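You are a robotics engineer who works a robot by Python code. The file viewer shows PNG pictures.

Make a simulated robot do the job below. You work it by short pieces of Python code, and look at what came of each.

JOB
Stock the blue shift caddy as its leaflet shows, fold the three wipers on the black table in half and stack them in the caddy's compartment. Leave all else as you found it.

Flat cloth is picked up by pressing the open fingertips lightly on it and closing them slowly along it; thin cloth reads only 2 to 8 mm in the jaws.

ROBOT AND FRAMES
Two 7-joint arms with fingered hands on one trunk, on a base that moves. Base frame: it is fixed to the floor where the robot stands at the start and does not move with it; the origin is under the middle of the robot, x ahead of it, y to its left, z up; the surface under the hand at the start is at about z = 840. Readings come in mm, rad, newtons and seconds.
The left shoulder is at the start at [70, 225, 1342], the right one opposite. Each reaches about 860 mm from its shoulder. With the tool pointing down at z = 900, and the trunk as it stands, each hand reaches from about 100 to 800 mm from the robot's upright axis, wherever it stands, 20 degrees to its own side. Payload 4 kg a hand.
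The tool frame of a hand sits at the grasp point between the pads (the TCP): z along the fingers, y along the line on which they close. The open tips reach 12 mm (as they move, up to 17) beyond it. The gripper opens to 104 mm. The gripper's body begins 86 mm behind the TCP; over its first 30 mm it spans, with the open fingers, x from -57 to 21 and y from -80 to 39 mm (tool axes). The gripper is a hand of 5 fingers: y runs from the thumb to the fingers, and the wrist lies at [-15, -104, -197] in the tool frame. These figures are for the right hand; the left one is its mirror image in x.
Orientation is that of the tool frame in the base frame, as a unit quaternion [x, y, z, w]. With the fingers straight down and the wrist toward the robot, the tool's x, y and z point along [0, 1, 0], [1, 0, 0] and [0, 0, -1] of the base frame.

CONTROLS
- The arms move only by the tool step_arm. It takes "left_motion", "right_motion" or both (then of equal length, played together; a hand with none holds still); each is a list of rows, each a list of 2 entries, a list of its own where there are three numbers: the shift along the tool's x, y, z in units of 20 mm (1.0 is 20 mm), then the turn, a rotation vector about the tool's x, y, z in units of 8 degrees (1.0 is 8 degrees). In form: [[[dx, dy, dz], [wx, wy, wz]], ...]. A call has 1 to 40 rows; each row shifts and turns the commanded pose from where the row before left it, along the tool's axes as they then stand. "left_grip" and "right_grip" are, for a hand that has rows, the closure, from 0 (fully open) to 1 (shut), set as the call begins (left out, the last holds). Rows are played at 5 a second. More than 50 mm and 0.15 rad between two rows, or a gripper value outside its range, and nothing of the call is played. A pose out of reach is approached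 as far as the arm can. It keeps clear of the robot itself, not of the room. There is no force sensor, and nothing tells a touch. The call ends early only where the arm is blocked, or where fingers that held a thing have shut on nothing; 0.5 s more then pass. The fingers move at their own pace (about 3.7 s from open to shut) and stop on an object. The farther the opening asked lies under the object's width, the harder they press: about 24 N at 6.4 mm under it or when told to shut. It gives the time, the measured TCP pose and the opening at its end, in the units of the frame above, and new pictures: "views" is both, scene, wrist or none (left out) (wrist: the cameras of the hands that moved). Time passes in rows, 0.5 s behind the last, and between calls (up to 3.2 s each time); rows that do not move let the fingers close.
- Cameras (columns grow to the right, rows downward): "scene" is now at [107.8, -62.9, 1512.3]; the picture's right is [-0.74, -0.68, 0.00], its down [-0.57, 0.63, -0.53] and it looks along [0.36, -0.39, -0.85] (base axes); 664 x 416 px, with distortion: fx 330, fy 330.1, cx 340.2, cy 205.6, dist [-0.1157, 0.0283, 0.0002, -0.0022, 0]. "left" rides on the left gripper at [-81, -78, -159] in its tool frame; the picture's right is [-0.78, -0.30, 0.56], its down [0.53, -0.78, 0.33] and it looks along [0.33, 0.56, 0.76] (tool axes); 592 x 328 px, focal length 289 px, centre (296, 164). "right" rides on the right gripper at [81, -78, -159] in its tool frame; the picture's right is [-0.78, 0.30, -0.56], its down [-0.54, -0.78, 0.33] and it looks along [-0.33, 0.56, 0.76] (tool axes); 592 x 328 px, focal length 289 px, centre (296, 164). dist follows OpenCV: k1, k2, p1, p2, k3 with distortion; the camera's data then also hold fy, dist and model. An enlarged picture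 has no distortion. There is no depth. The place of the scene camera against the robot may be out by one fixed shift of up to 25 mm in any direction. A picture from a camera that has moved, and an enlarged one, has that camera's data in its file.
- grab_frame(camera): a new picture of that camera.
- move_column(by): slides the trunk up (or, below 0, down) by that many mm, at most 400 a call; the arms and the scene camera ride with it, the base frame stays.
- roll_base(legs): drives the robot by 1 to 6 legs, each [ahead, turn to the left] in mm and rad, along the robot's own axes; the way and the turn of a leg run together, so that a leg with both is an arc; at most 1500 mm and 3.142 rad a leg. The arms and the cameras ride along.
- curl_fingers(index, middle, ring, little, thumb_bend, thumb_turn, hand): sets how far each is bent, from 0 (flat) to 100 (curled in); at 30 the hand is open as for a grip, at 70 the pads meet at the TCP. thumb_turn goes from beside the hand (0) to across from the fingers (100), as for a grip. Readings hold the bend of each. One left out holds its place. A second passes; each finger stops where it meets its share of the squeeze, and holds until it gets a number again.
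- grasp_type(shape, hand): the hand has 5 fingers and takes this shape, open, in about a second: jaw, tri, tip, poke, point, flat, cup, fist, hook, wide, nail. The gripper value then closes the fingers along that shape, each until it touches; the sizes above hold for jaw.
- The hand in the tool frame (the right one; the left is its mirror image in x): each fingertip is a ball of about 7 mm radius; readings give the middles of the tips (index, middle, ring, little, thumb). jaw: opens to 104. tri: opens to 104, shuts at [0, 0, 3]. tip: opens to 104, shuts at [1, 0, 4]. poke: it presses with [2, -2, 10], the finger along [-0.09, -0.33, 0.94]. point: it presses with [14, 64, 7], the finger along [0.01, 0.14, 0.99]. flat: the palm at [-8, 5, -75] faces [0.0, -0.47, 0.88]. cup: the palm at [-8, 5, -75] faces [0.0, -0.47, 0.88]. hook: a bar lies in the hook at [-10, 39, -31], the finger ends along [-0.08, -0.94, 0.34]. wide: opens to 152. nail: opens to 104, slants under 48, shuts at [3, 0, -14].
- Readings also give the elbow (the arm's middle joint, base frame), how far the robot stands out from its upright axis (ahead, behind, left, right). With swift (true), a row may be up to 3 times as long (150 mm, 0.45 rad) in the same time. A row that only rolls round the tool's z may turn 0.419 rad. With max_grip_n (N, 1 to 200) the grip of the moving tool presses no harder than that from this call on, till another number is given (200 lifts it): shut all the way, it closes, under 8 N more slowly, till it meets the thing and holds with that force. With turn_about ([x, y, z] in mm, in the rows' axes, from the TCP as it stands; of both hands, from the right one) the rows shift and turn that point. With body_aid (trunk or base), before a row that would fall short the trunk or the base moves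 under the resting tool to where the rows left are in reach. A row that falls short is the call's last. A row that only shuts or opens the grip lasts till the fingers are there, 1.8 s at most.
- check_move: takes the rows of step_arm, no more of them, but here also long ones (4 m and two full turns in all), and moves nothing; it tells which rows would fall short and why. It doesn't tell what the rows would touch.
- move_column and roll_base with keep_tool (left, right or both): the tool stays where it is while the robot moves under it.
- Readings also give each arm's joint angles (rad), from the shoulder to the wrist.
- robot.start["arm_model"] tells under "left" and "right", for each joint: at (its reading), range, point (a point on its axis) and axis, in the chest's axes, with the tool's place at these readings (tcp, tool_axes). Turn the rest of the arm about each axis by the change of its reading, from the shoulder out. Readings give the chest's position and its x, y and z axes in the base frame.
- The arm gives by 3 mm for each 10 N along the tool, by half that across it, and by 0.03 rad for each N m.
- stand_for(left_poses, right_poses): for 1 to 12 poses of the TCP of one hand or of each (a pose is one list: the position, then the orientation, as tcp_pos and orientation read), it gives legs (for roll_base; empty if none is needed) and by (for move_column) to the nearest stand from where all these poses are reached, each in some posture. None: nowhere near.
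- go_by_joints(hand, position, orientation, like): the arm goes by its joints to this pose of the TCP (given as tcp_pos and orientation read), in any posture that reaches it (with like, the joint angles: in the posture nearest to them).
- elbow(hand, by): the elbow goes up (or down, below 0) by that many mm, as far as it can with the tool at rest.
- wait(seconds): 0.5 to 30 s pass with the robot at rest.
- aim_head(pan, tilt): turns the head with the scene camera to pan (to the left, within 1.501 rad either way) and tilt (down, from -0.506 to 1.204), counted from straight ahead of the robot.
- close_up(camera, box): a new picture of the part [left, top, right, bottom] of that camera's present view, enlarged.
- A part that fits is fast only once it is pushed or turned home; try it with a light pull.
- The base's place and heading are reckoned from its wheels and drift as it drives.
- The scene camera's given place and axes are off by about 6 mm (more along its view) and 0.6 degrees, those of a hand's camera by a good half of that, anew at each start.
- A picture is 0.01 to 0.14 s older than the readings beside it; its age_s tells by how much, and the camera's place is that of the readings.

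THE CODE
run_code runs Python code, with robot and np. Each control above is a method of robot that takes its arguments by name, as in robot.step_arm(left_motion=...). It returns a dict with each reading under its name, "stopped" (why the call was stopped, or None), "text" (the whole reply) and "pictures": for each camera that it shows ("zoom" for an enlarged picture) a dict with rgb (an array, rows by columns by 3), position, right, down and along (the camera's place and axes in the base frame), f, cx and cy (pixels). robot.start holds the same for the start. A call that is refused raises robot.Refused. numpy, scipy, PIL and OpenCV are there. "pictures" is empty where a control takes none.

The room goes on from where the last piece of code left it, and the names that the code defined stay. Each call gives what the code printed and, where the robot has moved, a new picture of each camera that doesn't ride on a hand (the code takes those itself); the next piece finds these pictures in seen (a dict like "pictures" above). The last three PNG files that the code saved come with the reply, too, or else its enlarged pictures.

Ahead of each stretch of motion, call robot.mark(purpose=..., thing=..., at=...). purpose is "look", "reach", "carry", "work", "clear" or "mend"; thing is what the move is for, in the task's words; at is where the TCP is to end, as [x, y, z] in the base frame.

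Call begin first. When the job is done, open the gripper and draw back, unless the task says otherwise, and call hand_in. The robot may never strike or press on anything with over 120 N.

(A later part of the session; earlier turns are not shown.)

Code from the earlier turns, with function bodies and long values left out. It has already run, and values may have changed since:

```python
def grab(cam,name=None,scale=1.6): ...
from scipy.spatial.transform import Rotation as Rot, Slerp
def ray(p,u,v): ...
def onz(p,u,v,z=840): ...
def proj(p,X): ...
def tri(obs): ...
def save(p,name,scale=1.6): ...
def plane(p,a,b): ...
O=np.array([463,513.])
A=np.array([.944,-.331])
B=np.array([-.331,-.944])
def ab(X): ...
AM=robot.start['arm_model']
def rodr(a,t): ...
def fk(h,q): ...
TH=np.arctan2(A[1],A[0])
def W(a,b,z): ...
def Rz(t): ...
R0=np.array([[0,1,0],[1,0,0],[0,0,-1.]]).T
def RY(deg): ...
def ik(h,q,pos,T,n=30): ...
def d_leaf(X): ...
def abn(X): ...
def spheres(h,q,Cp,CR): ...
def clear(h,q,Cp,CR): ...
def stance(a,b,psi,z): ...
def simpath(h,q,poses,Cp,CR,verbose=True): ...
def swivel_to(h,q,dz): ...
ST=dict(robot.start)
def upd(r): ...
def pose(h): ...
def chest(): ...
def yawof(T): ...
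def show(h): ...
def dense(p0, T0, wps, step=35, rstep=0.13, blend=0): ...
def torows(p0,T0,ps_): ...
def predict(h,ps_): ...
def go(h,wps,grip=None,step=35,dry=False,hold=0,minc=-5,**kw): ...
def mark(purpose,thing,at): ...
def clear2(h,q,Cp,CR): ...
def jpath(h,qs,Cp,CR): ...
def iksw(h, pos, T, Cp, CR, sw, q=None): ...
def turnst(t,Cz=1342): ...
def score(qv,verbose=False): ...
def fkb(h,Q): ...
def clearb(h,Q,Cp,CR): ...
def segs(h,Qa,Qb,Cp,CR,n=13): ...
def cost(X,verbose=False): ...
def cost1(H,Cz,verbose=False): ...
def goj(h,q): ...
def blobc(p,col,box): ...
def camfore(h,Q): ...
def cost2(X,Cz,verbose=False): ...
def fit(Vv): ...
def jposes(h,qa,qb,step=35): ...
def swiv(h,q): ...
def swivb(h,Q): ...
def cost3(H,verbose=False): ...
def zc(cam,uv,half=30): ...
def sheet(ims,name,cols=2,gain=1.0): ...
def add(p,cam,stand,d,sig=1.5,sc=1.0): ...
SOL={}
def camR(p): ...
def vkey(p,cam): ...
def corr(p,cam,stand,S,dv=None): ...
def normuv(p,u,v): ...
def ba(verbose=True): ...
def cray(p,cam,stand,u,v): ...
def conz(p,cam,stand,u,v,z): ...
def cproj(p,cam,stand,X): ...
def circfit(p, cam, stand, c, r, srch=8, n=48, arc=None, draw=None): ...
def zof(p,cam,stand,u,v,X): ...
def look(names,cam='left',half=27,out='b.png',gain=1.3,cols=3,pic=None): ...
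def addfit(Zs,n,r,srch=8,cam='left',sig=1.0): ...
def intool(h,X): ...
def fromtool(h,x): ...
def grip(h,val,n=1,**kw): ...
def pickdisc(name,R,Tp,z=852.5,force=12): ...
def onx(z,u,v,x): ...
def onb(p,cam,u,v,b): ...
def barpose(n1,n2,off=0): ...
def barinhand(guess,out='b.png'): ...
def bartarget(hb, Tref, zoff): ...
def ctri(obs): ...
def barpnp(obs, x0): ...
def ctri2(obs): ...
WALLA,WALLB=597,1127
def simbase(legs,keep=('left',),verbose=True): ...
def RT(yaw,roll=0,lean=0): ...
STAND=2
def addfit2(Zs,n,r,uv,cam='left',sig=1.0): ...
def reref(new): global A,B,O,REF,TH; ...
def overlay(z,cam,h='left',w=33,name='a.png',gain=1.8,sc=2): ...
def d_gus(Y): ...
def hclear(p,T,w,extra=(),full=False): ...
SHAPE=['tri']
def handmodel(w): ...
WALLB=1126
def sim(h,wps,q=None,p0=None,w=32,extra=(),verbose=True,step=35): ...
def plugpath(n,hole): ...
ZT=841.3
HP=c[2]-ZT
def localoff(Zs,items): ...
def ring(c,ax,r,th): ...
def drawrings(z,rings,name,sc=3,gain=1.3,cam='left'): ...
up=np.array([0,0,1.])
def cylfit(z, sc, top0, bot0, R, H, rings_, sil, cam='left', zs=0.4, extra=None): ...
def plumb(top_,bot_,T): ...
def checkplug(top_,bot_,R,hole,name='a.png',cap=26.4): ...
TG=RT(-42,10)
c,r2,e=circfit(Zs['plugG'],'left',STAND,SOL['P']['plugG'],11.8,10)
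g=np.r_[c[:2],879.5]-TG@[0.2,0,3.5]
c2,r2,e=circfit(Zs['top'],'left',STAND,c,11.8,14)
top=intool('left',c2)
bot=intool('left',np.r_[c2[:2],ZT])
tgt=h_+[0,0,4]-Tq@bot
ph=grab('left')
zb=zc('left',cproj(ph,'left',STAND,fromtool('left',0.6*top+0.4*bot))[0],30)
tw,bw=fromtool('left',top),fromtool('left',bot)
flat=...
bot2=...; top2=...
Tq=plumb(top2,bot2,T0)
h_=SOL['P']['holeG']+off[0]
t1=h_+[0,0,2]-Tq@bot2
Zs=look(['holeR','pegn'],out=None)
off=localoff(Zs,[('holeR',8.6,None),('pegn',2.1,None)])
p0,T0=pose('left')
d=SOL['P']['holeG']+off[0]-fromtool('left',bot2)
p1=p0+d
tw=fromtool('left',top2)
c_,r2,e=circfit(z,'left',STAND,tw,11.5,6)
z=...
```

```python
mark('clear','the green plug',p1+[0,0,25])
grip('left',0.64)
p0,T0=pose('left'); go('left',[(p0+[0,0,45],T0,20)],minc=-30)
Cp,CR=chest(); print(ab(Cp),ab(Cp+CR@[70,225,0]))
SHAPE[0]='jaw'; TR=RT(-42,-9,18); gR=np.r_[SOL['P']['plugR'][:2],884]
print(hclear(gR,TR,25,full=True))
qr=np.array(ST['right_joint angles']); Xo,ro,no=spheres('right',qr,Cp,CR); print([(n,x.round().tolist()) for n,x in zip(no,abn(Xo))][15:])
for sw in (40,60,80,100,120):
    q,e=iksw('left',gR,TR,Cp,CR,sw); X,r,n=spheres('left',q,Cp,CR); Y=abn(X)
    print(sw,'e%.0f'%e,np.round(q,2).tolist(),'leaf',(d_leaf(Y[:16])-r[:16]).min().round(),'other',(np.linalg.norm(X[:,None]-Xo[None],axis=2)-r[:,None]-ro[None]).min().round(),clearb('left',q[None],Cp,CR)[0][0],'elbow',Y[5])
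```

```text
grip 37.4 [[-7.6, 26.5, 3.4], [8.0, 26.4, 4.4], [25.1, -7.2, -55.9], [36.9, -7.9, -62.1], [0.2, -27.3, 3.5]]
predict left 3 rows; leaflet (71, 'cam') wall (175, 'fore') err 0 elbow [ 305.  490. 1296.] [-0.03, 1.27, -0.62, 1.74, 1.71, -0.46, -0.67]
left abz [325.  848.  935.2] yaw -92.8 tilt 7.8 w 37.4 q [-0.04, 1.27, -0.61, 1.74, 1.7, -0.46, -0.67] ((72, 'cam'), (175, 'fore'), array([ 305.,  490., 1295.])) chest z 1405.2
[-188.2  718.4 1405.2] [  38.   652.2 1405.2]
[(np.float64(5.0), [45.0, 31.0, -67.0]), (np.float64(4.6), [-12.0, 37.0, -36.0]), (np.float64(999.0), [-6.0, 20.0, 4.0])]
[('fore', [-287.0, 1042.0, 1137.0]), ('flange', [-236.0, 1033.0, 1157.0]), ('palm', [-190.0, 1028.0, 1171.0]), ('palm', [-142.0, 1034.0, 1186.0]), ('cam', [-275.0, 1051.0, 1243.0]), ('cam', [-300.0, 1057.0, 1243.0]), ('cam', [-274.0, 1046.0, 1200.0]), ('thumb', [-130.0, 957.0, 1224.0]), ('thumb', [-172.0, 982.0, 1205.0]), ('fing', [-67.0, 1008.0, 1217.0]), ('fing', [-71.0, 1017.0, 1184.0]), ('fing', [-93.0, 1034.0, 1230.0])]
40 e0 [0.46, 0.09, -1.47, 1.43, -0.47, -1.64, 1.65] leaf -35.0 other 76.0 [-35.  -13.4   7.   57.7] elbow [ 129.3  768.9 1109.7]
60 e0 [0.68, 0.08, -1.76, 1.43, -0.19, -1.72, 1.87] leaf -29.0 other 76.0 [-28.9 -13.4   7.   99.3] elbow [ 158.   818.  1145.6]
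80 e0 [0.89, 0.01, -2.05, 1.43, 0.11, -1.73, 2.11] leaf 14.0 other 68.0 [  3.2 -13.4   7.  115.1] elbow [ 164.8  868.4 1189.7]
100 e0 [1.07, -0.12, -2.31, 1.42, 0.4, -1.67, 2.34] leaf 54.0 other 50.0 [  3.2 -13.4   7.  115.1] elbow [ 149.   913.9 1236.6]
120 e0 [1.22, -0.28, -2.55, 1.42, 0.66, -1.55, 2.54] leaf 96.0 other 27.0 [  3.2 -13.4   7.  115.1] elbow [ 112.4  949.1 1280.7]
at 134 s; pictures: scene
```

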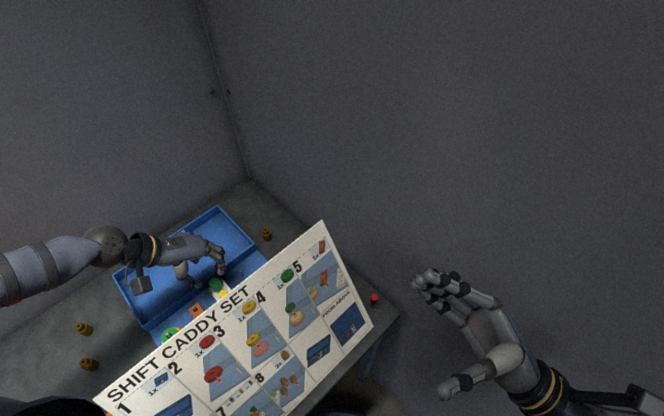

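```python
def report(Cp,CR,T,sws=(30,50,70,90,110)):
    Xo,ro,no=spheres('right',qr,Cp,CR)
    for sw in sws:
        r_=iksw('left',gR,T,Cp,CR,sw,q=np.array([0.9,0.1,-1.8,1.3,0.1,-1.4,1.8]))
        if r_ is None: print('far'); return
        q,e=r_; X,r,n=spheres('left',q,Cp,CR); Y=abn(X)
        print('  ',sw,'e%.0f'%e,np.round(q,2).tolist(),'leaf',(d_leaf(Y[:16])-r[:16]).min().round(),'other',(np.linalg.norm(X[:,None]-Xo[None],axis=2)-r[:,None]-ro[None]).min().round(),'body',clearb('left',q[None],Cp,CR)[0][0,3].round(),'elbow',Y[5].round())
for yw,ro_,ln in [(-42,-9,18),(-50,-9,18),(-55,-10,20),(-60,-10,20),(-65,-13,22)]: print(yw,ro_,ln,hclear(gR,RT(yw,ro_,ln),25,full=True)[:2])
for st in [(-188,718,-56,1440),(-255,619,-56,1405),(-272,594,-70,1405),(-300,640,-70,1405),(-330,680,-60,1405)]:
    print(st); report(*stance(*st),RT(-50,-9,18))
```

```text
-42 -9 18 [(np.float64(5.0), [45.0, 31.0, -67.0]), (np.float64(4.6), [-12.0, 37.0, -36.0])]
-50 -9 18 [(np.float64(7.7), [46.0, 21.0, -83.0]), (np.float64(4.0), [-12.0, 37.0, -36.0])]
-55 -10 20 [(np.float64(6.0), [-2.0, -30.0, -22.0]), (np.float64(4.7), [-12.0, 37.0, -36.0])]
-60 -10 20 [(np.float64(3.3), [-2.0, -30.0, -22.0]), (np.float64(4.9), [-12.0, 37.0, -36.0])]
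-65 -13 22 [(np.float64(0.7), [-2.0, -30.0, -22.0]), (np.float64(5.0), [7.0, 48.0, -33.0])]
(-188, 718, -56, 1440)
   30 e0 [0.31, 0.11, -1.33, 1.36, -0.66, -1.38, 1.54] leaf -9.0 other 116.0 body 29.0 elbow [ 110.  729. 1127.]
   50 e0 [0.52, 0.12, -1.63, 1.36, -0.42, -1.5, 1.73] leaf -18.0 other 116.0 body 71.0 elbow [ 147.  775. 1154.]
   70 e0 [0.73, 0.08, -1.93, 1.36, -0.16, -1.56, 1.95] leaf 14.0 other 110.0 body 105.0 elbow [ 165.  825. 1190.]
   90 e0 [0.92, -0.02, -2.22, 1.36, 0.11, -1.57, 2.17] leaf 43.0 other 94.0 body 109.0 elbow [ 161.  875. 1230.]
   110 e0 [1.07, -0.17, -2.48, 1.36, 0.37, -1.51, 2.39] leaf 77.0 other 71.0 body 109.0 elbow [ 135.  917. 1271.]
(-255, 619, -56, 1405)
   30 e0 [0.44, -0.01, -1.08, 1.16, -0.6, -1.19, 1.34] leaf 43.0 other 95.0 body 64.0 elbow [  39.  687. 1111.]
   50 e0 [0.62, 0.06, -1.38, 1.16, -0.37, -1.28, 1.52] leaf 23.0 other 95.0 body 107.0 elbow [  79.  714. 1138.]
   70 e0 [0.8, 0.06, -1.69, 1.16, -0.13, -1.33, 1.72] leaf 24.0 other 93.0 body 143.0 elbow [ 103.  747. 1174.]
   90 e0 [0.98, 0.01, -1.99, 1.16, 0.11, -1.33, 1.92] leaf 53.0 other 88.0 body 169.0 elbow [ 110.  783. 1215.]
   110 e0 [1.14, -0.09, -2.29, 1.16, 0.35, -1.29, 2.12] leaf 90.0 other 78.0 body 185.0 elbow [  97.  818. 1255.]
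(-272, 594, -70, 1405)
   30 e0 [0.35, 0.17, -0.85, 1.3, -0.61, -1.22, 1.32] leaf 33.0 other 161.0 body 84.0 elbow [  45.  687. 1102.]
   50 e0 [0.53, 0.28, -1.17, 1.3, -0.39, -1.32, 1.52] leaf 10.0 other 164.0 body 132.0 elbow [  90.  718. 1131.]
   70 e0 [0.74, 0.32, -1.52, 1.3, -0.16, -1.38, 1.74] leaf 11.0 other 164.0 body 169.0 elbow [ 118.  756. 1170.]
   90 e0 [0.95, 0.3, -1.87, 1.3, 0.07, -1.39, 1.96] leaf 46.0 other 163.0 body 196.0 elbow [ 126.  799. 1214.]
   110 e0 [1.14, 0.21, -2.2, 1.3, 0.3, -1.35, 2.17] leaf 83.0 other 160.0 body 212.0 elbow [ 112.  839. 1258.]
(-300, 640, -70, 1405)
   30 e0 [0.22, 0.27, -0.77, 1.48, -0.62, -1.2, 1.28] leaf 37.0 other 178.0 body 87.0 elbow [  35.  682. 1094.]
   50 e0 [0.41, 0.41, -1.1, 1.48, -0.43, -1.33, 1.5] leaf 8.0 other 178.0 body 132.0 elbow [  89.  715. 1125.]
   70 e0 [0.66, 0.47, -1.47, 1.48, -0.23, -1.4, 1.73] leaf 5.0 other 178.0 body 167.0 elbow [ 123.  759. 1166.]
   90 e0 [0.91, 0.45, -1.85, 1.48, -0.01, -1.43, 1.97] leaf 42.0 other 178.0 body 190.0 elbow [ 136.  809. 1213.]
   110 e0 [1.13, 0.35, -2.2, 1.48, 0.2, -1.41, 2.21] leaf 77.0 other 178.0 body 206.0 elbow [ 124.  859. 1259.]
(-330, 680, -60, 1405)
   30 e0 [0.24, 0.25, -0.85, 1.47, -0.61, -1.12, 1.21] leaf 64.0 other 159.0 body 81.0 elbow [   4.  673. 1095.]
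   50 e0 [0.45, 0.37, -1.17, 1.47, -0.44, -1.24, 1.44] leaf 32.0 other 159.0 body 126.0 elbow [  61.  700. 1125.]
   70 e0 [0.69, 0.42, -1.53, 1.47, -0.25, -1.32, 1.68] leaf 21.0 other 159.0 body 160.0 elbow [  99.  740. 1166.]
   90 e0 [0.93, 0.39, -1.9, 1.47, -0.06, -1.36, 1.92] leaf 49.0 other 159.0 body 184.0 elbow [ 117.  788. 1213.]
   110 e0 [1.14, 0.28, -2.23, 1.47, 0.15, -1.35, 2.16] leaf 85.0 other 159.0 body 200.0 elbow [ 110.  838. 1260.]
at 134 s; pictures: none, as the robot has not moved
```

```python
def fkb2(h,Q):
    m=AM[h]; N=len(Q); R=np.tile(np.eye(3),(N,1,1)); t=np.zeros((N,3)); P=[];Ax=[]
    for i in range(7):
        p=np.array(m['point'][i]); a=np.array(m['axis'][i]); a=a/np.linalg.norm(a); K=np.array([[0,-a[2],a[1]],[a[2],0,-a[0]],[-a[1],a[0],0]])
        P.append(R@p+t); Ax.append(R@a); th=(Q[:,i]-m['at'][i])[:,None,None]; Ri=np.eye(3)+np.sin(th)*K+(1-np.cos(th))*(K@K)
        t=(R@(p-Ri@p)[...,None])[...,0]+t; R=R@Ri
    return R@np.array(m['tcp'])+t,R@np.array(m['tool_axes']).T,np.stack(P,1),np.stack(Ax,1)
def ikb(h,Q,pos,T,n=3):
    for i in range(n):
        tcp,Tc,P,Ax=fkb2(h,Q); D=T@Tc.transpose(0,2,1); w=0.5*np.stack([D[:,2,1]-D[:,1,2],D[:,0,2]-D[:,2,0],D[:,1,0]-D[:,0,1]],1)
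        e=np.c_[(pos-tcp)/300,w]; J=np.concatenate([np.cross(Ax,tcp[:,None]-P)/300,Ax],2).transpose(0,2,1)
        dq=(J.transpose(0,2,1)@np.linalg.solve(J@J.transpose(0,2,1)+1e-3*np.eye(6),e[...,None]))[...,0]; Q=Q+dq*np.minimum(1,0.3/np.abs(dq).max(1,keepdims=True).clip(1e-9))
    return Q,np.linalg.norm(e,axis=1)*300
def RTb(E): return Rz(TH)@Rot.from_euler('z',E[:,0:1],degrees=True).as_matrix()@R0@Rot.from_euler('x',-E[:,2:3],degrees=True).as_matrix()@Rot.from_euler('y',-E[:,1:2],degrees=True).as_matrix()
def Wb(X): return np.c_[O+X[:,:1]*A+X[:,1:2]*B,X[:,2]]
def evalpath(WP,q0,Cp,CR,M,other,ns=7,verbose=False,zmin=905,tight=()):
    # WP: N x K x 6 (a,b,z,yaw,roll,lean)
    N,K,_=WP.shape; Q=np.tile(q0,(N,1)); rg=np.array(AM['left']['range']); out=[]; Xo,ro=other
    t1=np.linspace(0,1,6)[None,:,None]; t2=np.linspace(0.1,1,8)[None,:,None]; r=np.r_[[70]*6,60-14*np.linspace(0.1,1,8),M[:,3]]; trav=np.zeros(N)
    for k in range(K-1):
        seg=[]
        for t in np.linspace(0,1,ns+1)[1:]:
            w=WP[:,k]+t*(WP[:,k+1]-WP[:,k]); pos=(Wb(w[:,:3])-Cp)@CR; T=CR.T@RTb(w[:,3:])
            Qn,e=ikb('left',Q,pos,T); trav+=np.linalg.norm(Qn-Q,axis=1); Q=Qn; tcp,Tc,P,_=fkb2('left',Q)
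            Z=np.concatenate([P[:,1:2]+t1*(P[:,3:4]-P[:,1:2]),P[:,3:4]+t2*(P[:,5:6]-P[:,3:4]),tcp[:,None]+np.einsum('nij,kj->nki',Tc,M[:,:3])],1); n=Z.shape[1]
            X=Z@CR.T+Cp; Y=abn(X.reshape(-1,3)); dl=(np.minimum(d_leaf(Y),d_gus(Y))).reshape(N,n)-r; Y=Y.reshape(N,n,3); dw=np.minimum(WALLA-Y[...,0],WALLB-Y[...,1])-r
            do=(np.linalg.norm(X[:,:,None]-Xo[None,None],axis=3)-r[None,:,None]-ro).min((1,2))
            body=np.sqrt(np.maximum(0,np.abs(Z[...,0])-125)**2+np.maximum(0,np.abs(Z[...,1])-150)**2+np.maximum(0,Z[...,2]-280)**2)-r; sh=np.linalg.norm(Z-P[:,1:2],axis=2)-r-85
            lim=np.minimum(Q-rg[:,0],rg[:,1]-Q).min(1)
            seg.append(np.c_[dl[:,:14].min(1),dl[:,14:].min(1),dw.min(1),do,np.minimum(body[:,6:].min(1),sh[:,14:].min(1)),lim*150,60-e*10,np.abs(Q[:,5])*200])
        out.append(np.min(seg,0))
        if verbose: print(WP[0,k+1].round(),out[-1][0].round(),np.round(Q[0],2).tolist(),swiv('left',Q[0]))
    return np.stack(out,1),trav,Q
def plan(start,end,mids,q0,Cp,CR,M,other,it=30,pop=120,sig=(40,40,40,15,10,10),seed=0,endslack=(0,0)):
    rng=np.random.default_rng(seed); mu=np.ravel(mids).astype(float); K=len(mids); cov=np.diag(np.tile(sig,K)**2.)
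    def full(X): return np.concatenate([np.tile(start,(len(X),1,1)),X.reshape(-1,K,6),np.tile(end,(len(X),1,1))],1)
    def cost(X):
        C,trav,Q=evalpath(full(X),q0,Cp,CR,M,other); C=C.copy()
        if endslack[0]: C[:,:endslack[0],1:3]+=30
        if endslack[1]: C[:,-endslack[1]:,1:3]+=30
        return (np.maximum(0,np.array([45,35,35,70,50,50,40,50])-C)**2).sum((1,2))/20+8*trav
    for i in range(it):
        X=rng.multivariate_normal(mu,cov,pop); X[0]=mu; c=cost(X); E=X[np.argsort(c)[:pop//7]]
        cov=0.7*cov+0.3*((E-mu).T@(E-mu)/len(E)); mu=E.mean(0)
    print('cost',cost(mu[None])); evalpath(full(mu[None]),q0,Cp,CR,M,other,verbose=True); return full(mu[None])[0]
import time; t0=time.time()
CpA=Cp+[0,0,35]; Xo,ro,_=spheres('right',qr,CpA,CR); SHAPE[0]='jaw'; M=handmodel(25)
p0,T0=pose('left'); a0=ab(p0)
end=np.array([[38,1074,945,-50,-9,18],[50.7,1084,912,-50,-9,18],[50.7,1084,884,-50,-9,18]])
WPa=plan(np.array([[a0[0],a0[1],a0[2]+35,-92.8,7.8,0]]),end,[[330,950,1130,-95,0,10],[150,1020,1160,-95,0,15],[60,1030,1080,-85,-5,15]],np.array(ST['left_joint angles']),CpA,CR,M,(Xo[8:],ro[8:]),it=25,endslack=(0,3))
print(time.time()-t0)
```

```text
cost [116.5]
[ 284. 1060. 1275.  -80.   31.   56.] [109. 106.  40. 312. 216.  75.  59.  84.] [0.15, 0.87, -0.18, 1.86, 2.36, -0.49, -1.09] 57
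[ -30.  996. 1419. -119.   91.  -30.] [167. 181.  38. 112. 175.  61.  45. 115.] [1.26, 0.71, -1.14, 1.99, 2.46, -1.04, 1.0] 72
[ 348.  943. 1043.  -13.   19.  -64.] [218.  70.  72. 108. 196.  66.  57. 207.] [1.07, 1.02, -1.5, 1.21, 1.99, -1.21, 1.01] 100
[  38. 1074.  945.  -50.   -9.   18.] [ 57. -12.  13.  51.  93.  40.  44. 203.] [0.99, 0.03, -2.13, 1.6, 0.12, -1.74, 2.11] 86
[  51. 1084.  912.  -50.   -9.   18.] [ 50.  -0.   3.  65.  96.  42.  60. 327.] [0.95, 0.02, -2.16, 1.47, 0.1, -1.63, 2.13] 88
[  51. 1084.  884.  -50.   -9.   18.] [ 41.  10.   3.  86. 109.  57.  60. 314.] [0.9, -0.0, -2.18, 1.36, 0.08, -1.57, 2.15] 88
11.785028219223022
at 134 s; pictures: none, as the robot has not moved
```

```python
for E in [(-50,-9,18),(-42,-9,18),(-45,-10,22)]:
    T=RT(*E); print(E)
    for z in (884,895,905,915,930,950,980):
        best=max((hclear(W(50.7+da,1084+db,z),T,25),da,db) for da in range(-60,21,5) for db in range(-30,5,3)) if z>910 else None
        print('  ',z,hclear(W(50.7,1084,z),T,25,full=True)[:2],best)
s0=[a0[0],a0[1],a0[2]+35,-92.8,7.8,0]
for mids in ([[330,930,1150,-95,0,10],[150,1000,1150,-95,0,15],[70,1030,1110,-85,-5,15],[20,1060,990,-60,-9,18]],
             [[320,950,1130,-90,0,20],[180,1020,1140,-85,0,25],[80,1040,1100,-80,-5,20],[20,1060,990,-60,-9,18]]):
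    evalpath(np.array([[s0]+mids+[[20,1075,935,-50,-9,18],[50.7,1084,912,-50,-9,18],[50.7,1084,884,-50,-9,18]]],float),np.array(ST['left_joint angles']),CpA,CR,M,(Xo[8:],ro[8:]),verbose=True,ns=10); print()
```

```text
(-50, -9, 18)
   884 [(np.float64(8.0), [46.0, 21.0, -83.0]), (np.float64(3.0), [-12.0, 37.0, -36.0])] None
   895 [(np.float64(11.0), [45.0, 31.0, -67.0]), (np.float64(3.0), [-12.0, 37.0, -36.0])] None
   905 [(np.float64(11.4), [0.0, -20.0, 3.0]), (np.float64(3.0), [-12.0, 37.0, -36.0])] None
   915 [(np.float64(9.8), [42.0, 10.0, -12.0]), (np.float64(3.0), [-12.0, 37.0, -36.0])] (np.float64(24.81680074004788), -60, -24)
   930 [(np.float64(5.1), [42.0, 10.0, -12.0]), (np.float64(3.0), [-12.0, 37.0, -36.0])] (np.float64(31.919866151587165), -60, -30)
   950 [(np.float64(4.5), [42.0, 10.0, -12.0]), (np.float64(3.0), [-12.0, 37.0, -36.0])] (np.float64(33.03264121248799), -50, -30)
   980 [(np.float64(14.8), [42.0, 10.0, -12.0]), (np.float64(3.0), [-12.0, 37.0, -36.0])] (np.float64(33.03264121248799), -35, -30)
(-42, -9, 18)
   884 [(np.float64(5.9), [45.0, 31.0, -67.0]), (np.float64(3.7), [-12.0, 37.0, -36.0])] None
   895 [(np.float64(8.6), [45.0, 31.0, -67.0]), (np.float64(3.7), [-12.0, 37.0, -36.0])] None
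   905 [(np.float64(9.2), [42.0, 10.0, -12.0]), (np.float64(3.7), [-12.0, 37.0, -36.0])] None
   915 [(np.float64(4.8), [42.0, 10.0, -12.0]), (np.float64(3.7), [-12.0, 37.0, -36.0])] (np.float64(25.0149652525093), -60, -24)
   930 [(np.float64(-0.1), [42.0, 10.0, -12.0]), (np.float64(3.7), [-12.0, 37.0, -36.0])] (np.float64(32.6942007242894), -60, -30)
   950 [(np.float64(2.3), [42.0, 10.0, -12.0]), (np.float64(3.7), [-12.0, 37.0, -36.0])] (np.float64(33.679904466047674), -50, -30)
   980 [(np.float64(15.0), [43.0, 20.0, -14.0]), (np.float64(3.7), [-12.0, 37.0, -36.0])] (np.float64(33.679904466047674), -35, -30)
(-45, -10, 22)
   884 [(np.float64(6.1), [45.0, 31.0, -67.0]), (np.float64(5.0), [-12.0, 37.0, -36.0])] None
   895 [(np.float64(9.9), [45.0, 31.0, -67.0]), (np.float64(5.0), [-12.0, 37.0, -36.0])] None
   905 [(np.float64(9.0), [42.0, 10.0, -12.0]), (np.float64(5.0), [-12.0, 37.0, -36.0])] None
   915 [(np.float64(4.8), [42.0, 10.0, -12.0]), (np.float64(5.0), [-12.0, 37.0, -36.0])] (np.float64(26.210982293574673), -60, -24)
   930 [(np.float64(0.3), [42.0, 10.0, -12.0]), (np.float64(5.0), [-12.0, 37.0, -36.0])] (np.float64(33.81494065388276), -60, -30)
   950 [(np.float64(3.0), [42.0, 10.0, -12.0]), (np.float64(5.0), [-12.0, 37.0, -36.0])] (np.float64(35.060029523257754), -50, -30)
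   980 [(np.float64(16.3), [42.0, 10.0, -12.0]), (np.float64(5.0), [-12.0, 37.0, -36.0])] (np.float64(35.060029523257754), -50, -30)
[ 330.  930. 1150.  -95.    0.   10.] [169.  93. 145. 312. 194.  70.  60.  94.] [0.19, 1.44, -0.48, 2.05, 1.5, -0.56, -0.24] 94
[ 150. 1000. 1150.  -95.    0.   15.] [121.  30.  79. 172. 122.  19.  60. 114.] [0.26, 0.92, -0.62, 2.39, 0.61, -0.99, 0.4] 61
[  70. 1030. 1110.  -85.   -5.   15.] [-18.  33.  50.  64.  60.  16.  60. 206.] [0.19, 0.49, -0.87, 2.36, -0.05, -1.32, 0.55] 33
[  20. 1060.  990.  -60.   -9.   18.] [-38.  40.  27.  34. -42.  28.  60. 261.] [0.0, 0.11, -1.03, 1.84, -0.82, -1.32, 0.98] 5
[  20. 1075.  935.  -50.   -9.   18.] [ 29.  15.  12.  49. -57.  58.  60. 263.] [0.02, -0.02, -1.0, 1.54, -0.94, -1.32, 1.21] 1
[  51. 1084.  912.  -50.   -9.   18.] [ 37.   2.   3.  72. -54.  58.  60. 248.] [0.06, 0.01, -0.96, 1.47, -0.9, -1.24, 1.25] 5
[  51. 1084.  884.  -50.   -9.   18.] [ 37.  10.   3.  99. -38.  60.  60. 237.] [0.07, 0.0, -0.97, 1.36, -0.93, -1.19, 1.34] 5

[ 320.  950. 1130.  -90.    0.   20.] [165.  89. 134. 312. 203.  67.  60.  57.] [0.03, 1.39, -0.46, 2.07, 1.18, -0.29, 0.02] 95
[ 180. 1020. 1140.  -85.    0.   25.] [ 68.  19.  68. 165. 135.  27.  60.  68.] [0.02, 0.77, -0.44, 2.33, 0.35, -0.85, 0.42] 51
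[  80. 1040. 1100.  -80.   -5.   20.] [-22.  12.  45.  60.  29.  24.  60. 178.] [-0.02, 0.35, -0.72, 2.31, -0.22, -1.17, 0.44] 19
[  20. 1060.  990.  -60.   -9.   18.] [ -8.  40.  27.  36. -55.  35.  60. 228.] [-0.17, -0.02, -0.84, 1.84, -0.93, -1.15, 0.83] -11
[  20. 1075.  935.  -50.   -9.   18.] [ 84.  15.  12.  49. -59.  41.  60. 229.] [-0.12, -0.13, -0.81, 1.54, -1.1, -1.15, 1.11] -15
[  51. 1084.  912.  -50.   -9.   18.] [ 84.   2.   3.  72. -59.  41.  60. 217.] [-0.07, -0.1, -0.76, 1.47, -1.05, -1.08, 1.14] -10
[  51. 1084.  884.  -50.   -9.   18.] [ 82.  10.   3.  99. -57.  45.  60. 208.] [-0.05, -0.1, -0.77, 1.36, -1.09, -1.04, 1.23] -10
at 134 s; pictures: none, as the robot has not moved
```

```python
q_=np.array(ST['left_joint angles']); oth=(Xo[8:],ro[8:])
tail=[[10,1060,940,-50,-9,18],[35,1078,914,-50,-9,18],[50.7,1084,908,-50,-9,18],[50.7,1084,884,-50,-9,18]]
for top_,dz in [([230,1000,1150,-95,0,10],100),([230,1000,1150,-95,0,10],150),([300,960,1100,-95,0,5],100)]:
    print(top_,dz)
    _,_,Q=evalpath(np.array([[s0,[330,900,1050,-95,0,5],top_]],float),q_,CpA,CR,M,oth,verbose=True,ns=10)
    q1=swivel_to('left',Q[0],dz); print('  raised',np.round(q1,2).tolist(),swiv('left',q1))
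    evalpath(np.array([[top_,[200,1035,1150,-92,0,10],[110,1045,1125,-85,-3,10],[45,1055,1030,-68,-6,14]]+tail],float),q1,CpA,CR,M,oth,verbose=True,ns=10)
```

```text
[230, 1000, 1150, -95, 0, 10] 100
[ 330.  900. 1050.  -95.    0.    5.] [165.  88. 172. 312. 231.  88.  60.  94.] [0.09, 1.34, -0.59, 1.93, 1.38, -0.49, -0.32] 96
[ 230. 1000. 1150.  -95.    0.   10.] [163.  63.  75. 229. 182.  47.  60. 104.] [0.37, 1.04, -0.57, 2.2, 0.94, -0.94, 0.19] 69
  raised [1.06, 1.24, -1.4, 2.2, 0.88, -0.65, 0.5] 91
[ 200. 1035. 1150.  -92.    0.   10.] [182.  43.  41. 180. 182.  47.  60. 132.] [1.04, 1.08, -1.37, 2.2, 0.72, -0.8, 0.7] 86
[ 110. 1045. 1125.  -85.   -3.   10.] [143.  22.  31.  69. 142.  32.  60. 168.] [0.91, 0.78, -1.4, 2.3, 0.3, -1.23, 1.05] 73
[  45. 1055. 1030.  -68.   -6.   14.] [ 34.  28.  28.  19.  84.  34.  60. 253.] [0.64, 0.42, -1.55, 2.05, -0.24, -1.55, 1.34] 55
[  10. 1060.  940.  -50.   -9.   18.] [-21.  23.  27.  29.  45.  46.  60. 314.] [0.47, 0.13, -1.59, 1.59, -0.48, -1.7, 1.61] 41
[  35. 1078.  914.  -50.   -9.   18.] [-19.  -2.   9.  72.  46.  48.  60. 317.] [0.49, 0.14, -1.57, 1.48, -0.46, -1.58, 1.64] 44
[  51. 1084.  908.  -50.   -9.   18.] [-19.   0.   3.  92.  57.  64.  60. 308.] [0.5, 0.15, -1.56, 1.45, -0.44, -1.54, 1.65] 46
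[  51. 1084.  884.  -50.   -9.   18.] [-19.  10.   3. 102.  59.  71.  60. 297.] [0.48, 0.13, -1.57, 1.36, -0.46, -1.48, 1.7] 46
[230, 1000, 1150, -95, 0, 10] 150
[ 330.  900. 1050.  -95.    0.    5.] [165.  88. 172. 312. 231.  88.  60.  94.] [0.09, 1.34, -0.59, 1.93, 1.38, -0.49, -0.32] 96
[ 230. 1000. 1150.  -95.    0.   10.] [163.  63.  75. 229. 182.  47.  60. 104.] [0.37, 1.04, -0.57, 2.2, 0.94, -0.94, 0.19] 69
  raised [1.57, 1.22, -1.98, 2.2, 0.78, -0.51, 0.72] 102
[ 200. 1035. 1150.  -92.    0.   10.] [182.  43.  41. 180. 182.  47.  60. 106.] [1.49, 1.07, -1.89, 2.2, 0.62, -0.66, 0.97] 100
[ 110. 1045. 1125.  -85.   -3.   10.] [161.  22.  31.  69. 145.  32.  60. 141.] [1.29, 0.77, -1.81, 2.3, 0.29, -1.14, 1.35] 91
[  45. 1055. 1030.  -68.   -6.   14.] [ 76.  28.  28.  19.  92.  34.  60. 240.] [0.96, 0.38, -1.87, 2.05, -0.06, -1.6, 1.65] 75
[  10. 1060.  940.  -50.   -9.   18.] [ 13.  23.  27.  29.  66.  33.  60. 325.] [0.72, 0.09, -1.88, 1.59, -0.18, -1.79, 1.86] 61
[  35. 1078.  914.  -50.   -9.   18.] [ 13.  -2.   9.  72.  69.  35.  60. 332.] [0.72, 0.1, -1.88, 1.48, -0.18, -1.66, 1.88] 65
[  51. 1084.  908.  -50.   -9.   18.] [ 15.   0.   3.  92.  96.  52.  60. 323.] [0.73, 0.12, -1.87, 1.45, -0.18, -1.62, 1.89] 67
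[  51. 1084.  884.  -50.   -9.   18.] [ 10.  10.   3. 100.  99.  60.  60. 312.] [0.7, 0.09, -1.89, 1.36, -0.19, -1.56, 1.92] 67
[300, 960, 1100, -95, 0, 5] 100
[ 330.  900. 1050.  -95.    0.    5.] [165.  88. 172. 312. 231.  88.  60.  94.] [0.09, 1.34, -0.59, 1.93, 1.38, -0.49, -0.32] 96
[ 300.  960. 1100.  -95.    0.    5.] [184. 112. 112. 297. 219.  75.  60. 104.] [0.29, 1.18, -0.58, 2.01, 1.17, -0.78, -0.07] 80
  raised [1.36, 1.32, -1.85, 2.01, 1.17, -0.44, 0.18] 104
[ 200. 1035. 1150.  -92.    0.   10.] [180.  43.  41. 180. 189.  47.  60.  91.] [1.29, 1.09, -1.66, 2.2, 0.67, -0.72, 0.84] 93
[ 110. 1045. 1125.  -85.   -3.   10.] [156.  22.  31.  69. 145.  32.  60. 152.] [1.13, 0.79, -1.64, 2.3, 0.3, -1.18, 1.22] 83
[  45. 1055. 1030.  -68.   -6.   14.] [ 58.  28.  28.  19.  92.  34.  60. 246.] [0.83, 0.41, -1.74, 2.05, -0.14, -1.58, 1.52] 66
[  10. 1060.  940.  -50.   -9.   18.] [ -5.  23.  27.  29.  66.  37.  60. 322.] [0.61, 0.11, -1.76, 1.59, -0.31, -1.76, 1.75] 53
[  35. 1078.  914.  -50.   -9.   18.] [ -5.  -2.   9.  72.  69.  39.  60. 327.] [0.62, 0.12, -1.75, 1.48, -0.3, -1.64, 1.78] 56
[  51. 1084.  908.  -50.   -9.   18.] [ -3.   0.   3.  92.  83.  56.  60. 318.] [0.64, 0.14, -1.74, 1.45, -0.29, -1.59, 1.78] 58
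[  51. 1084.  884.  -50.   -9.   18.] [ -5.  10.   3. 102.  83.  63.  60. 307.] [0.61, 0.12, -1.76, 1.36, -0.31, -1.53, 1.82] 58
at 134 s; pictures: none, as the robot has not moved
```

```python
def other_of(Cp,CR):
    qr=np.array(ST['right_joint angles']); X,r,_=spheres('right',qr,Cp,CR); tcp,T,_,_=fk('right',qr)
    ex=np.array([Cp+CR@(tcp+T@p) for p in ([0,-62,3],[6,64,3],[-28,64,3],[-48,62,-19],[10,65,-35],[-48,60,-50])])
    return np.vstack([X[8:],ex]),np.r_[r[8:],[10]*6]
tail=[[15,1062,945,-52,-9,18],[30,1076,925,-52,-9,18],[50.7,1084,908,-52,-9,18],[50.7,1084,884,-52,-9,18]]
for back,dzt,dz in [(110,25,100),(110,25,140),(130,25,100)]:
    CpB=Cp-back*CR[:,0]+[0,0,dzt]; oth=other_of(CpB,CR); print(back,dzt,dz,ab(CpB))
    lift=[400,930,1120,-95,0,5]
    _,_,Q=evalpath(np.array([[[a0[0],a0[1],a0[2],-92.8,7.8,0],lift]],float),q_,Cp,CR,M,other_of(Cp,CR),verbose=True,ns=10)
    sB=np.r_[ab(W(*lift[:3])+CpB-Cp),lift[3:]]; top_=[215,1020,1150,-92,0,10]
    _,_,Q=evalpath(np.array([[sB,top_]],float),Q[0],CpB,CR,M,oth,verbose=True,ns=10)
    q1=swivel_to('left',Q[0],dz); print('  raised',np.round(q1,2).tolist(),swiv('left',q1))
    _,_,Qg=evalpath(np.array([[top_,[110,1045,1130,-85,-3,10],[45,1055,1030,-68,-6,14]]+tail],float),q1,CpB,CR,M,oth,verbose=True,ns=10)
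    _,_,Q=evalpath(np.array([[top_,[290,900,1100,-110,-9,18],[275,855,960,-122,-9,18],[254,850,892,-125,-9,18]]],float),q1,CpB,CR,M,oth,verbose=True,ns=10)
    SHAPE[0]='tri'; M2=handmodel(34); SHAPE[0]='jaw'
    _,_,Q=evalpath(np.array([[[254,850,892,-125,-9,18],[260,850,930,-125,-9,18],[360,980,930,-70,0,0],[372,1027,862,-55,0,0],[360,1000,915,-70,0,0],[292,958,875,-105,0,0],[340,900,940,-95,0,0],[400,700,930,-70,0,0],[464,564,862,-60,0,0],[400,700,940,-70,0,0],[324,914,930,-100,0,0],[260,914,875,-115,0,0]]],float),Q[0],CpB,CR,M2,oth,verbose=True,ns=10)
```

```text
54] 53
[  30. 1076.  925.  -52.   -9.   18.] [ 22.   3.  11.  52. 109.  74.  60. 277.] [0.66, 0.09, -1.5, 1.3, -0.3, -1.39, 1.56] 55
[  51. 1084.  908.  -52.   -9.   18.] [ 26.   1.   3.  75. 111.  74.  60. 260.] [0.67, 0.09, -1.5, 1.21, -0.3, -1.3, 1.58] 57
[  51. 1084.  884.  -52.   -9.   18.] [ 27.   9.   3.  94. 107.  69.  60. 248.] [0.65, 0.06, -1.51, 1.1, -0.33, -1.24, 1.63] 57
[ 290.  900. 1100. -110.   -9.   18.] [171.  55.  68. 218. 260. 100.  59.  68.] [0.9, 1.3, -1.33, 1.78, 2.05, -0.35, -1.06] 98
[ 275.  855.  960. -122.   -9.   18.] [113.  54. 188. 296. 274.  55.  60.  71.] [0.46, 1.11, -1.07, 1.44, 2.5, -0.56, -1.89] 99
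[ 254.  850.  892. -125.   -9.   18.] [ 75.  62. 206. 296. 272.  51.  60. 112.] [0.38, 0.96, -1.04, 1.24, 2.52, -0.63, -2.08] 96
[ 260.  850.  930. -125.   -9.   18.] [ 77.  69. 212. 296. 272.  52.  60. 120.] [0.42, 1.05, -1.06, 1.37, 2.5, -0.6, -1.98] 98
[360. 980. 930. -70.   0.   0.] [ 96.  40.  92. 296. 275.  -4.  57.   7.] [1.45, 0.54, -2.59, 1.09, 2.68, 0.06, -0.48] 147
[ 372. 1027.  862.  -55.    0.    0.] [ 59.  59.  51. 246. 234. -32.  60.   2.] [1.16, 0.22, -2.78, 0.49, 2.97, -0.06, -0.23] 162
[ 360. 1000.  915.  -70.    0.    0.] [ 68.  61.  54. 255. 240. -27.  60.   0.] [1.36, 0.49, -2.52, 0.95, 2.71, 0.0, -0.51] 145
[ 292.  958.  875. -105.    0.    0.] [ 94.  56.  75. 296. 265.  19.  60.   5.] [1.01, 0.67, -1.82, 0.95, 2.42, -0.38, -1.26] 112
[340. 900. 940. -95.   0.   0.] [100.  59. 115. 296. 270.  67.  60.  51.] [1.23, 0.93, -2.04, 1.26, 2.37, -0.25, -1.01] 121
[400. 700. 930. -70.   0.   0.] [150.  73. 136. 296. 307.  49.  58.  14.] [0.79, 1.37, -1.69, 1.46, 2.53, -0.07, -1.12] 128
[464. 564. 862. -60.   0.   0.] [167. 105.  72. 296. 328. -20.  59.  19.] [-0.01, 1.2, -0.83, 0.94, 3.0, -0.38, -1.73] 127
[400. 700. 940. -70.   0.   0.] [165.  99.  79. 296. 323. -19.  56.  15.] [0.87, 1.4, -1.75, 1.49, 2.41, -0.07, -0.99] 128
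[ 324.  914.  930. -100.    0.    0.] [137.  63. 144. 296. 296.  78.  60.  16.] [1.13, 0.9, -1.88, 1.22, 2.25, -0.33, -1.02] 115
[ 260.  914.  875. -115.    0.    0.] [ 88.  49. 153. 296. 272.  87.  60.  68.] [0.95, 0.79, -1.74, 1.14, 2.28, -0.42, -1.33] 109
110 25 140 [-249.1  626.8 1430.2]
[ 400.  930. 1120.  -95.    0.    5.] [158.  86. 125. 296. 245. 104.  60. 101.] [0.36, 1.32, -0.48, 1.8, 1.63, -0.84, -0.46] 84
[ 215. 1020. 1150.  -92.    0.   10.] [105.  53.  56. 209. 246.  98.  60. 173.] [0.7, 0.76, -0.71, 1.81, 0.95, -1.03, 0.09] 58
  raised [1.38, 0.95, -1.65, 1.81, 1.07, -0.6, 0.46] 94
[ 110. 1045. 1130.  -85.   -3.   10.] [164.  22.  31.  82. 228.  83.  60. 125.] [1.24, 0.71, -1.57, 1.96, 0.55, -0.97, 1.02] 86
[  45. 1055. 1030.  -68.   -6.   14.] [ 79.  30.  28.  22. 173.  83.  60. 201.] [0.96, 0.4, -1.63, 1.8, 0.05, -1.33, 1.43] 74
[  15. 1062.  945.  -52.   -9.   18.] [ 33.  22.  25.  24. 132.  74.  60. 271.] [0.78, 0.11, -1.67, 1.41, -0.16, -1.51, 1.67] 65
[  30. 1076.  925.  -52.   -9.   18.] [ 33.   3.  11.  52. 133.  74.  60. 283.] [0.78, 0.09, -1.67, 1.3, -0.17, -1.42, 1.68] 66
[  51. 1084.  908.  -52.   -9.   18.] [ 35.   1.   3.  73. 133.  74.  60. 265.] [0.78, 0.09, -1.68, 1.21, -0.17, -1.33, 1.7] 68
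[  51. 1084.  884.  -52.   -9.   18.] [ 35.   9.   3.  91. 126.  69.  60. 253.] [0.75, 0.06, -1.69, 1.1, -0.19, -1.27, 1.74] 69
[ 290.  900. 1100. -110.   -9.   18.] [171.  55.  68. 218. 260. 100.  58.  52.] [1.11, 1.31, -1.58, 1.78, 2.19, -0.3, -1.15] 103
[ 275.  855.  960. -122.   -9.   18.] [119.  54. 188. 296. 274.  32.  60.  62.] [0.58, 1.13, -1.25, 1.44, 2.65, -0.52, -1.99] 104
[ 254.  850.  892. -125.   -9.   18.] [ 81.  62. 206. 296. 272.  27.  60. 106.] [0.48, 0.98, -1.2, 1.24, 2.68, -0.59, -2.17] 103
[ 260.  850.  930. -125.   -9.   18.] [ 84.  69. 212. 296. 272.  27.  60. 113.] [0.53, 1.07, -1.23, 1.37, 2.66, -0.57, -2.08] 104
[360. 980. 930. -70.   0.   0.] [101.  40.  92. 296. 275. -20.  59.   5.] [1.44, 0.56, -2.55, 1.09, 3.0, 0.05, -0.82] 145
[ 372. 1027.  862.  -55.    0.    0.] [ 59.  59.  51. 243. 233. -70.  59.   2.] [1.17, 0.21, -2.84, 0.49, 3.33, -0.06, -0.53] 166
[ 360. 1000.  915.  -70.    0.    0.] [ 68.  61.  54. 253. 240. -64.  60.   0.] [1.36, 0.49, -2.52, 0.95, 3.04, 0.0, -0.85] 144
[ 292.  958.  875. -105.    0.    0.] [ 97.  56.  75. 296. 268. -18.  60.   4.] [1.09, 0.65, -2.01, 0.95, 2.72, -0.34, -1.43] 120
[340. 900. 940. -95.   0.   0.] [103.  59. 115. 296. 273.  22.  60.  43.] [1.32, 0.9, -2.21, 1.26, 2.7, -0.21, -1.26] 127
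[400. 700. 930. -70.   0.   0.] [151.  73. 136. 296. 307.   8.  58.  13.] [0.88, 1.37, -1.8, 1.46, 2.81, -0.06, -1.38] 130
[464. 564. 862. -60.   0.   0.] [167. 105.  72. 296. 328. -54.  59.  17.] [0.1, 1.23, -1.04, 0.94, 3.22, -0.38, -1.87] 134
[400. 700. 940. -70.   0.   0.] [165.  99.  79. 296. 323. -53.  57.  12.] [0.97, 1.39, -1.88, 1.49, 2.68, -0.06, -1.25] 130
[ 324.  914.  930. -100.    0.    0.] [139.  63. 144. 296. 298.  33.  60.  13.] [1.24, 0.86, -2.09, 1.22, 2.56, -0.28, -1.22] 123
[ 260.  914.  875. -115.    0.    0.] [ 91.  49. 153. 296. 276.  45.  60.  57.] [1.05, 0.77, -1.93, 1.14, 2.54, -0.37, -1.48] 117
130 25 100 [-260.1  610.1 1430.2]
[ 400.  930. 1120.  -95.    0.    5.] [158.  86. 125. 296. 245. 104.  60. 101.] [0.36, 1.32, -0.48, 1.8, 1.63, -0.84, -0.46] 84
[ 215. 1020. 1150.  -92.    0.   10.] [100.  53.  56. 220. 248. 103.  60. 174.] [0.74, 0.72, -0.72, 1.73, 0.97, -1.03, 0.05] 57
  raised [1.19, 0.9, -1.37, 1.73, 1.11, -0.71, 0.3] 84
[ 110. 1045. 1130.  -85.   -3.   10.] [151.  22.  31.  95. 232.  94.  60. 145.] [1.09, 0.67, -1.36, 1.89, 0.57, -1.01, 0.84] 77
[  45. 1055. 1030.  -68.   -6.   14.] [ 49.  30.  28.  39. 168.  94.  60. 207.] [0.84, 0.38, -1.44, 1.74, 0.0, -1.29, 1.26] 65
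[  15. 1062.  945.  -52.   -9.   18.] [ 24.  22.  25.  33. 116.  75.  60. 261.] [0.69, 0.1, -1.5, 1.35, -0.28, -1.43, 1.54] 55
[  30. 1076.  925.  -52.   -9.   18.] [ 35.   3.  11.  57. 116.  71.  60. 268.] [0.69, 0.07, -1.5, 1.23, -0.28, -1.34, 1.56] 57
[  51. 1084.  908.  -52.   -9.   18.] [ 39.   1.   3.  78. 118.  71.  60. 250.] [0.7, 0.07, -1.49, 1.13, -0.28, -1.25, 1.58] 59
[  51. 1084.  884.  -52.   -9.   18.] [ 41.   9.   3.  95. 113.  65.  60. 237.] [0.68, 0.03, -1.51, 1.02, -0.3, -1.19, 1.63] 59
[ 290.  900. 1100. -110.   -9.   18.] [171.  55.  68. 227. 277. 112.  59.  76.] [0.9, 1.25, -1.29, 1.71, 2.04, -0.39, -1.05] 96
[ 275.  855.  960. -122.   -9.   18.] [108.  54. 188. 296. 289.  64.  60.  79.] [0.49, 1.06, -1.05, 1.37, 2.44, -0.6, -1.84] 95
[ 254.  850.  892. -125.   -9.   18.] [ 68.  62. 206. 296. 269.  60.  60. 121.] [0.42, 0.91, -1.01, 1.17, 2.46, -0.67, -2.04] 93
[ 260.  850.  930. -125.   -9.   18.] [ 70.  69. 212. 296. 271.  60.  60. 129.] [0.45, 1.0, -1.04, 1.3, 2.45, -0.64, -1.94] 95
[360. 980. 930. -70.   0.   0.] [ 90.  40.  92. 296. 279.   8.  57.   2.] [1.4, 0.52, -2.51, 0.97, 2.39, -0.02, -0.22] 143
[ 372. 1027.  862.  -55.    0.    0.] [ 21.  59.  56. 217. 201.   2.  -4.   4.] [0.96, 0.15, -2.26, 0.05, 2.56, -0.3, -0.3] -46
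[ 360. 1000.  915.  -70.    0.    0.] [ 11.  61.  54. 150. 167. -89. -19.  58.] [0.88, -0.05, -2.03, -0.56, 2.88, -0.77, -1.07] -56
[ 292.  958.  875. -105.    0.    0.] [-12.  56.  75. 150. 147. -94.  60. 162.] [0.79, -0.02, -2.07, -0.57, 3.09, -1.11, -1.69] -51
[340. 900. 940. -95.   0.   0.] [ -10.   59.  115.  158.  140. -143.   60.  227.] [0.77, -0.05, -2.03, -0.92, 3.09, -1.33, -1.61] -49
[400. 700. 930. -70.   0.   0.] [ -10.   73.  136.  162.  122. -179.   60.  269.] [0.6, 0.11, -1.78, -1.16, 3.23, -1.4, -1.58] -41
[464. 564. 862. -60.   0.   0.] [ -21.  105.   72.  230.  129. -173.   60.  234.] [0.46, 0.49, -1.6, -0.64, 3.35, -1.17, -1.69] -34
[400. 700. 940. -70.   0.   0.] [ -19.   99.   79.  220.  125. -183.   60.  241.] [0.61, 0.11, -1.78, -1.19, 3.22, -1.43, -1.57] -41
[ 324.  914.  930. -100.    0.    0.] [  -7.   63.  144.  157.  120. -182.   60.  265.] [0.77, -0.05, -2.06, -0.87, 3.1, -1.32, -1.65] -49
[ 260.  914.  875. -115.    0.    0.] [ -34.   49.  153.  155.  115. -135.   60.  265.] [0.68, -0.09, -2.1, -0.79, 3.14, -1.32, -1.86] -48
at 134 s; pictures: none, as the robot has not moved
```

```python
mark('reach','the red plug',W(50.7,1084,884))
upd(robot.grasp_type(shape='jaw',hand='left'))
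go('left',[(W(400,930,1120),RT(-95,0,5))],grip=0.76,minc=-30)
upd(robot.move_column(by=25))
r=upd(robot.roll_base(legs=[[-130,0]])); show('left'); print(ab(chest()[0]),ST['left_fingertips'])
STAND=3; SOL['stand'][3]=np.zeros(3)
ph=grab('left','a.png')
Zs=look(['holeR','bpf','bpn','bpr','pegn','pegf','peg1','bush3'],pic=ph,out='c.png',gain=1.0)
Zc=look(['plugR','bush3','bush1','bush2','lfTR','lfTL'],cam='scene',out='b.png',gain=1.5)
```

```text
predict left 7 rows; leaflet (87, 'cam') wall (121, 'fore') err 0 elbow [ 330.  516. 1327.] [0.36, 1.32, -0.48, 1.8, 1.62, -0.84, -0.46]
left abz [ 399.   930.8 1120.9] yaw -95.3 tilt 5.0 w 22.0 q [0.38, 1.34, -0.5, 1.81, 1.63, -0.83, -0.46] ((194, 'upper'), (123, 'fore'), array([ 330.,  516., 1331.])) chest z 1404.1
left abz [ 329.6  828.6 1144.2] yaw -95.4 tilt 4.9 w 25.1 q [0.38, 1.33, -0.5, 1.8, 1.63, -0.83, -0.47] ((159, 'fing'), (192, 'fore'), array([ 261.,  414., 1355.])) chest z 1430.5
[-257.3  615.7 1430.5] [[-6.1, 18.9, 4.4], [10.9, 20.1, 3.2], [28.1, 19.9, -0.3], [42.7, 21.7, -12.3], [-0.6, -19.6, 3.8]]
peg1 out of view [516.7 358.9]
at 139 s; pictures: scene, a.png, c.png, b.png
```

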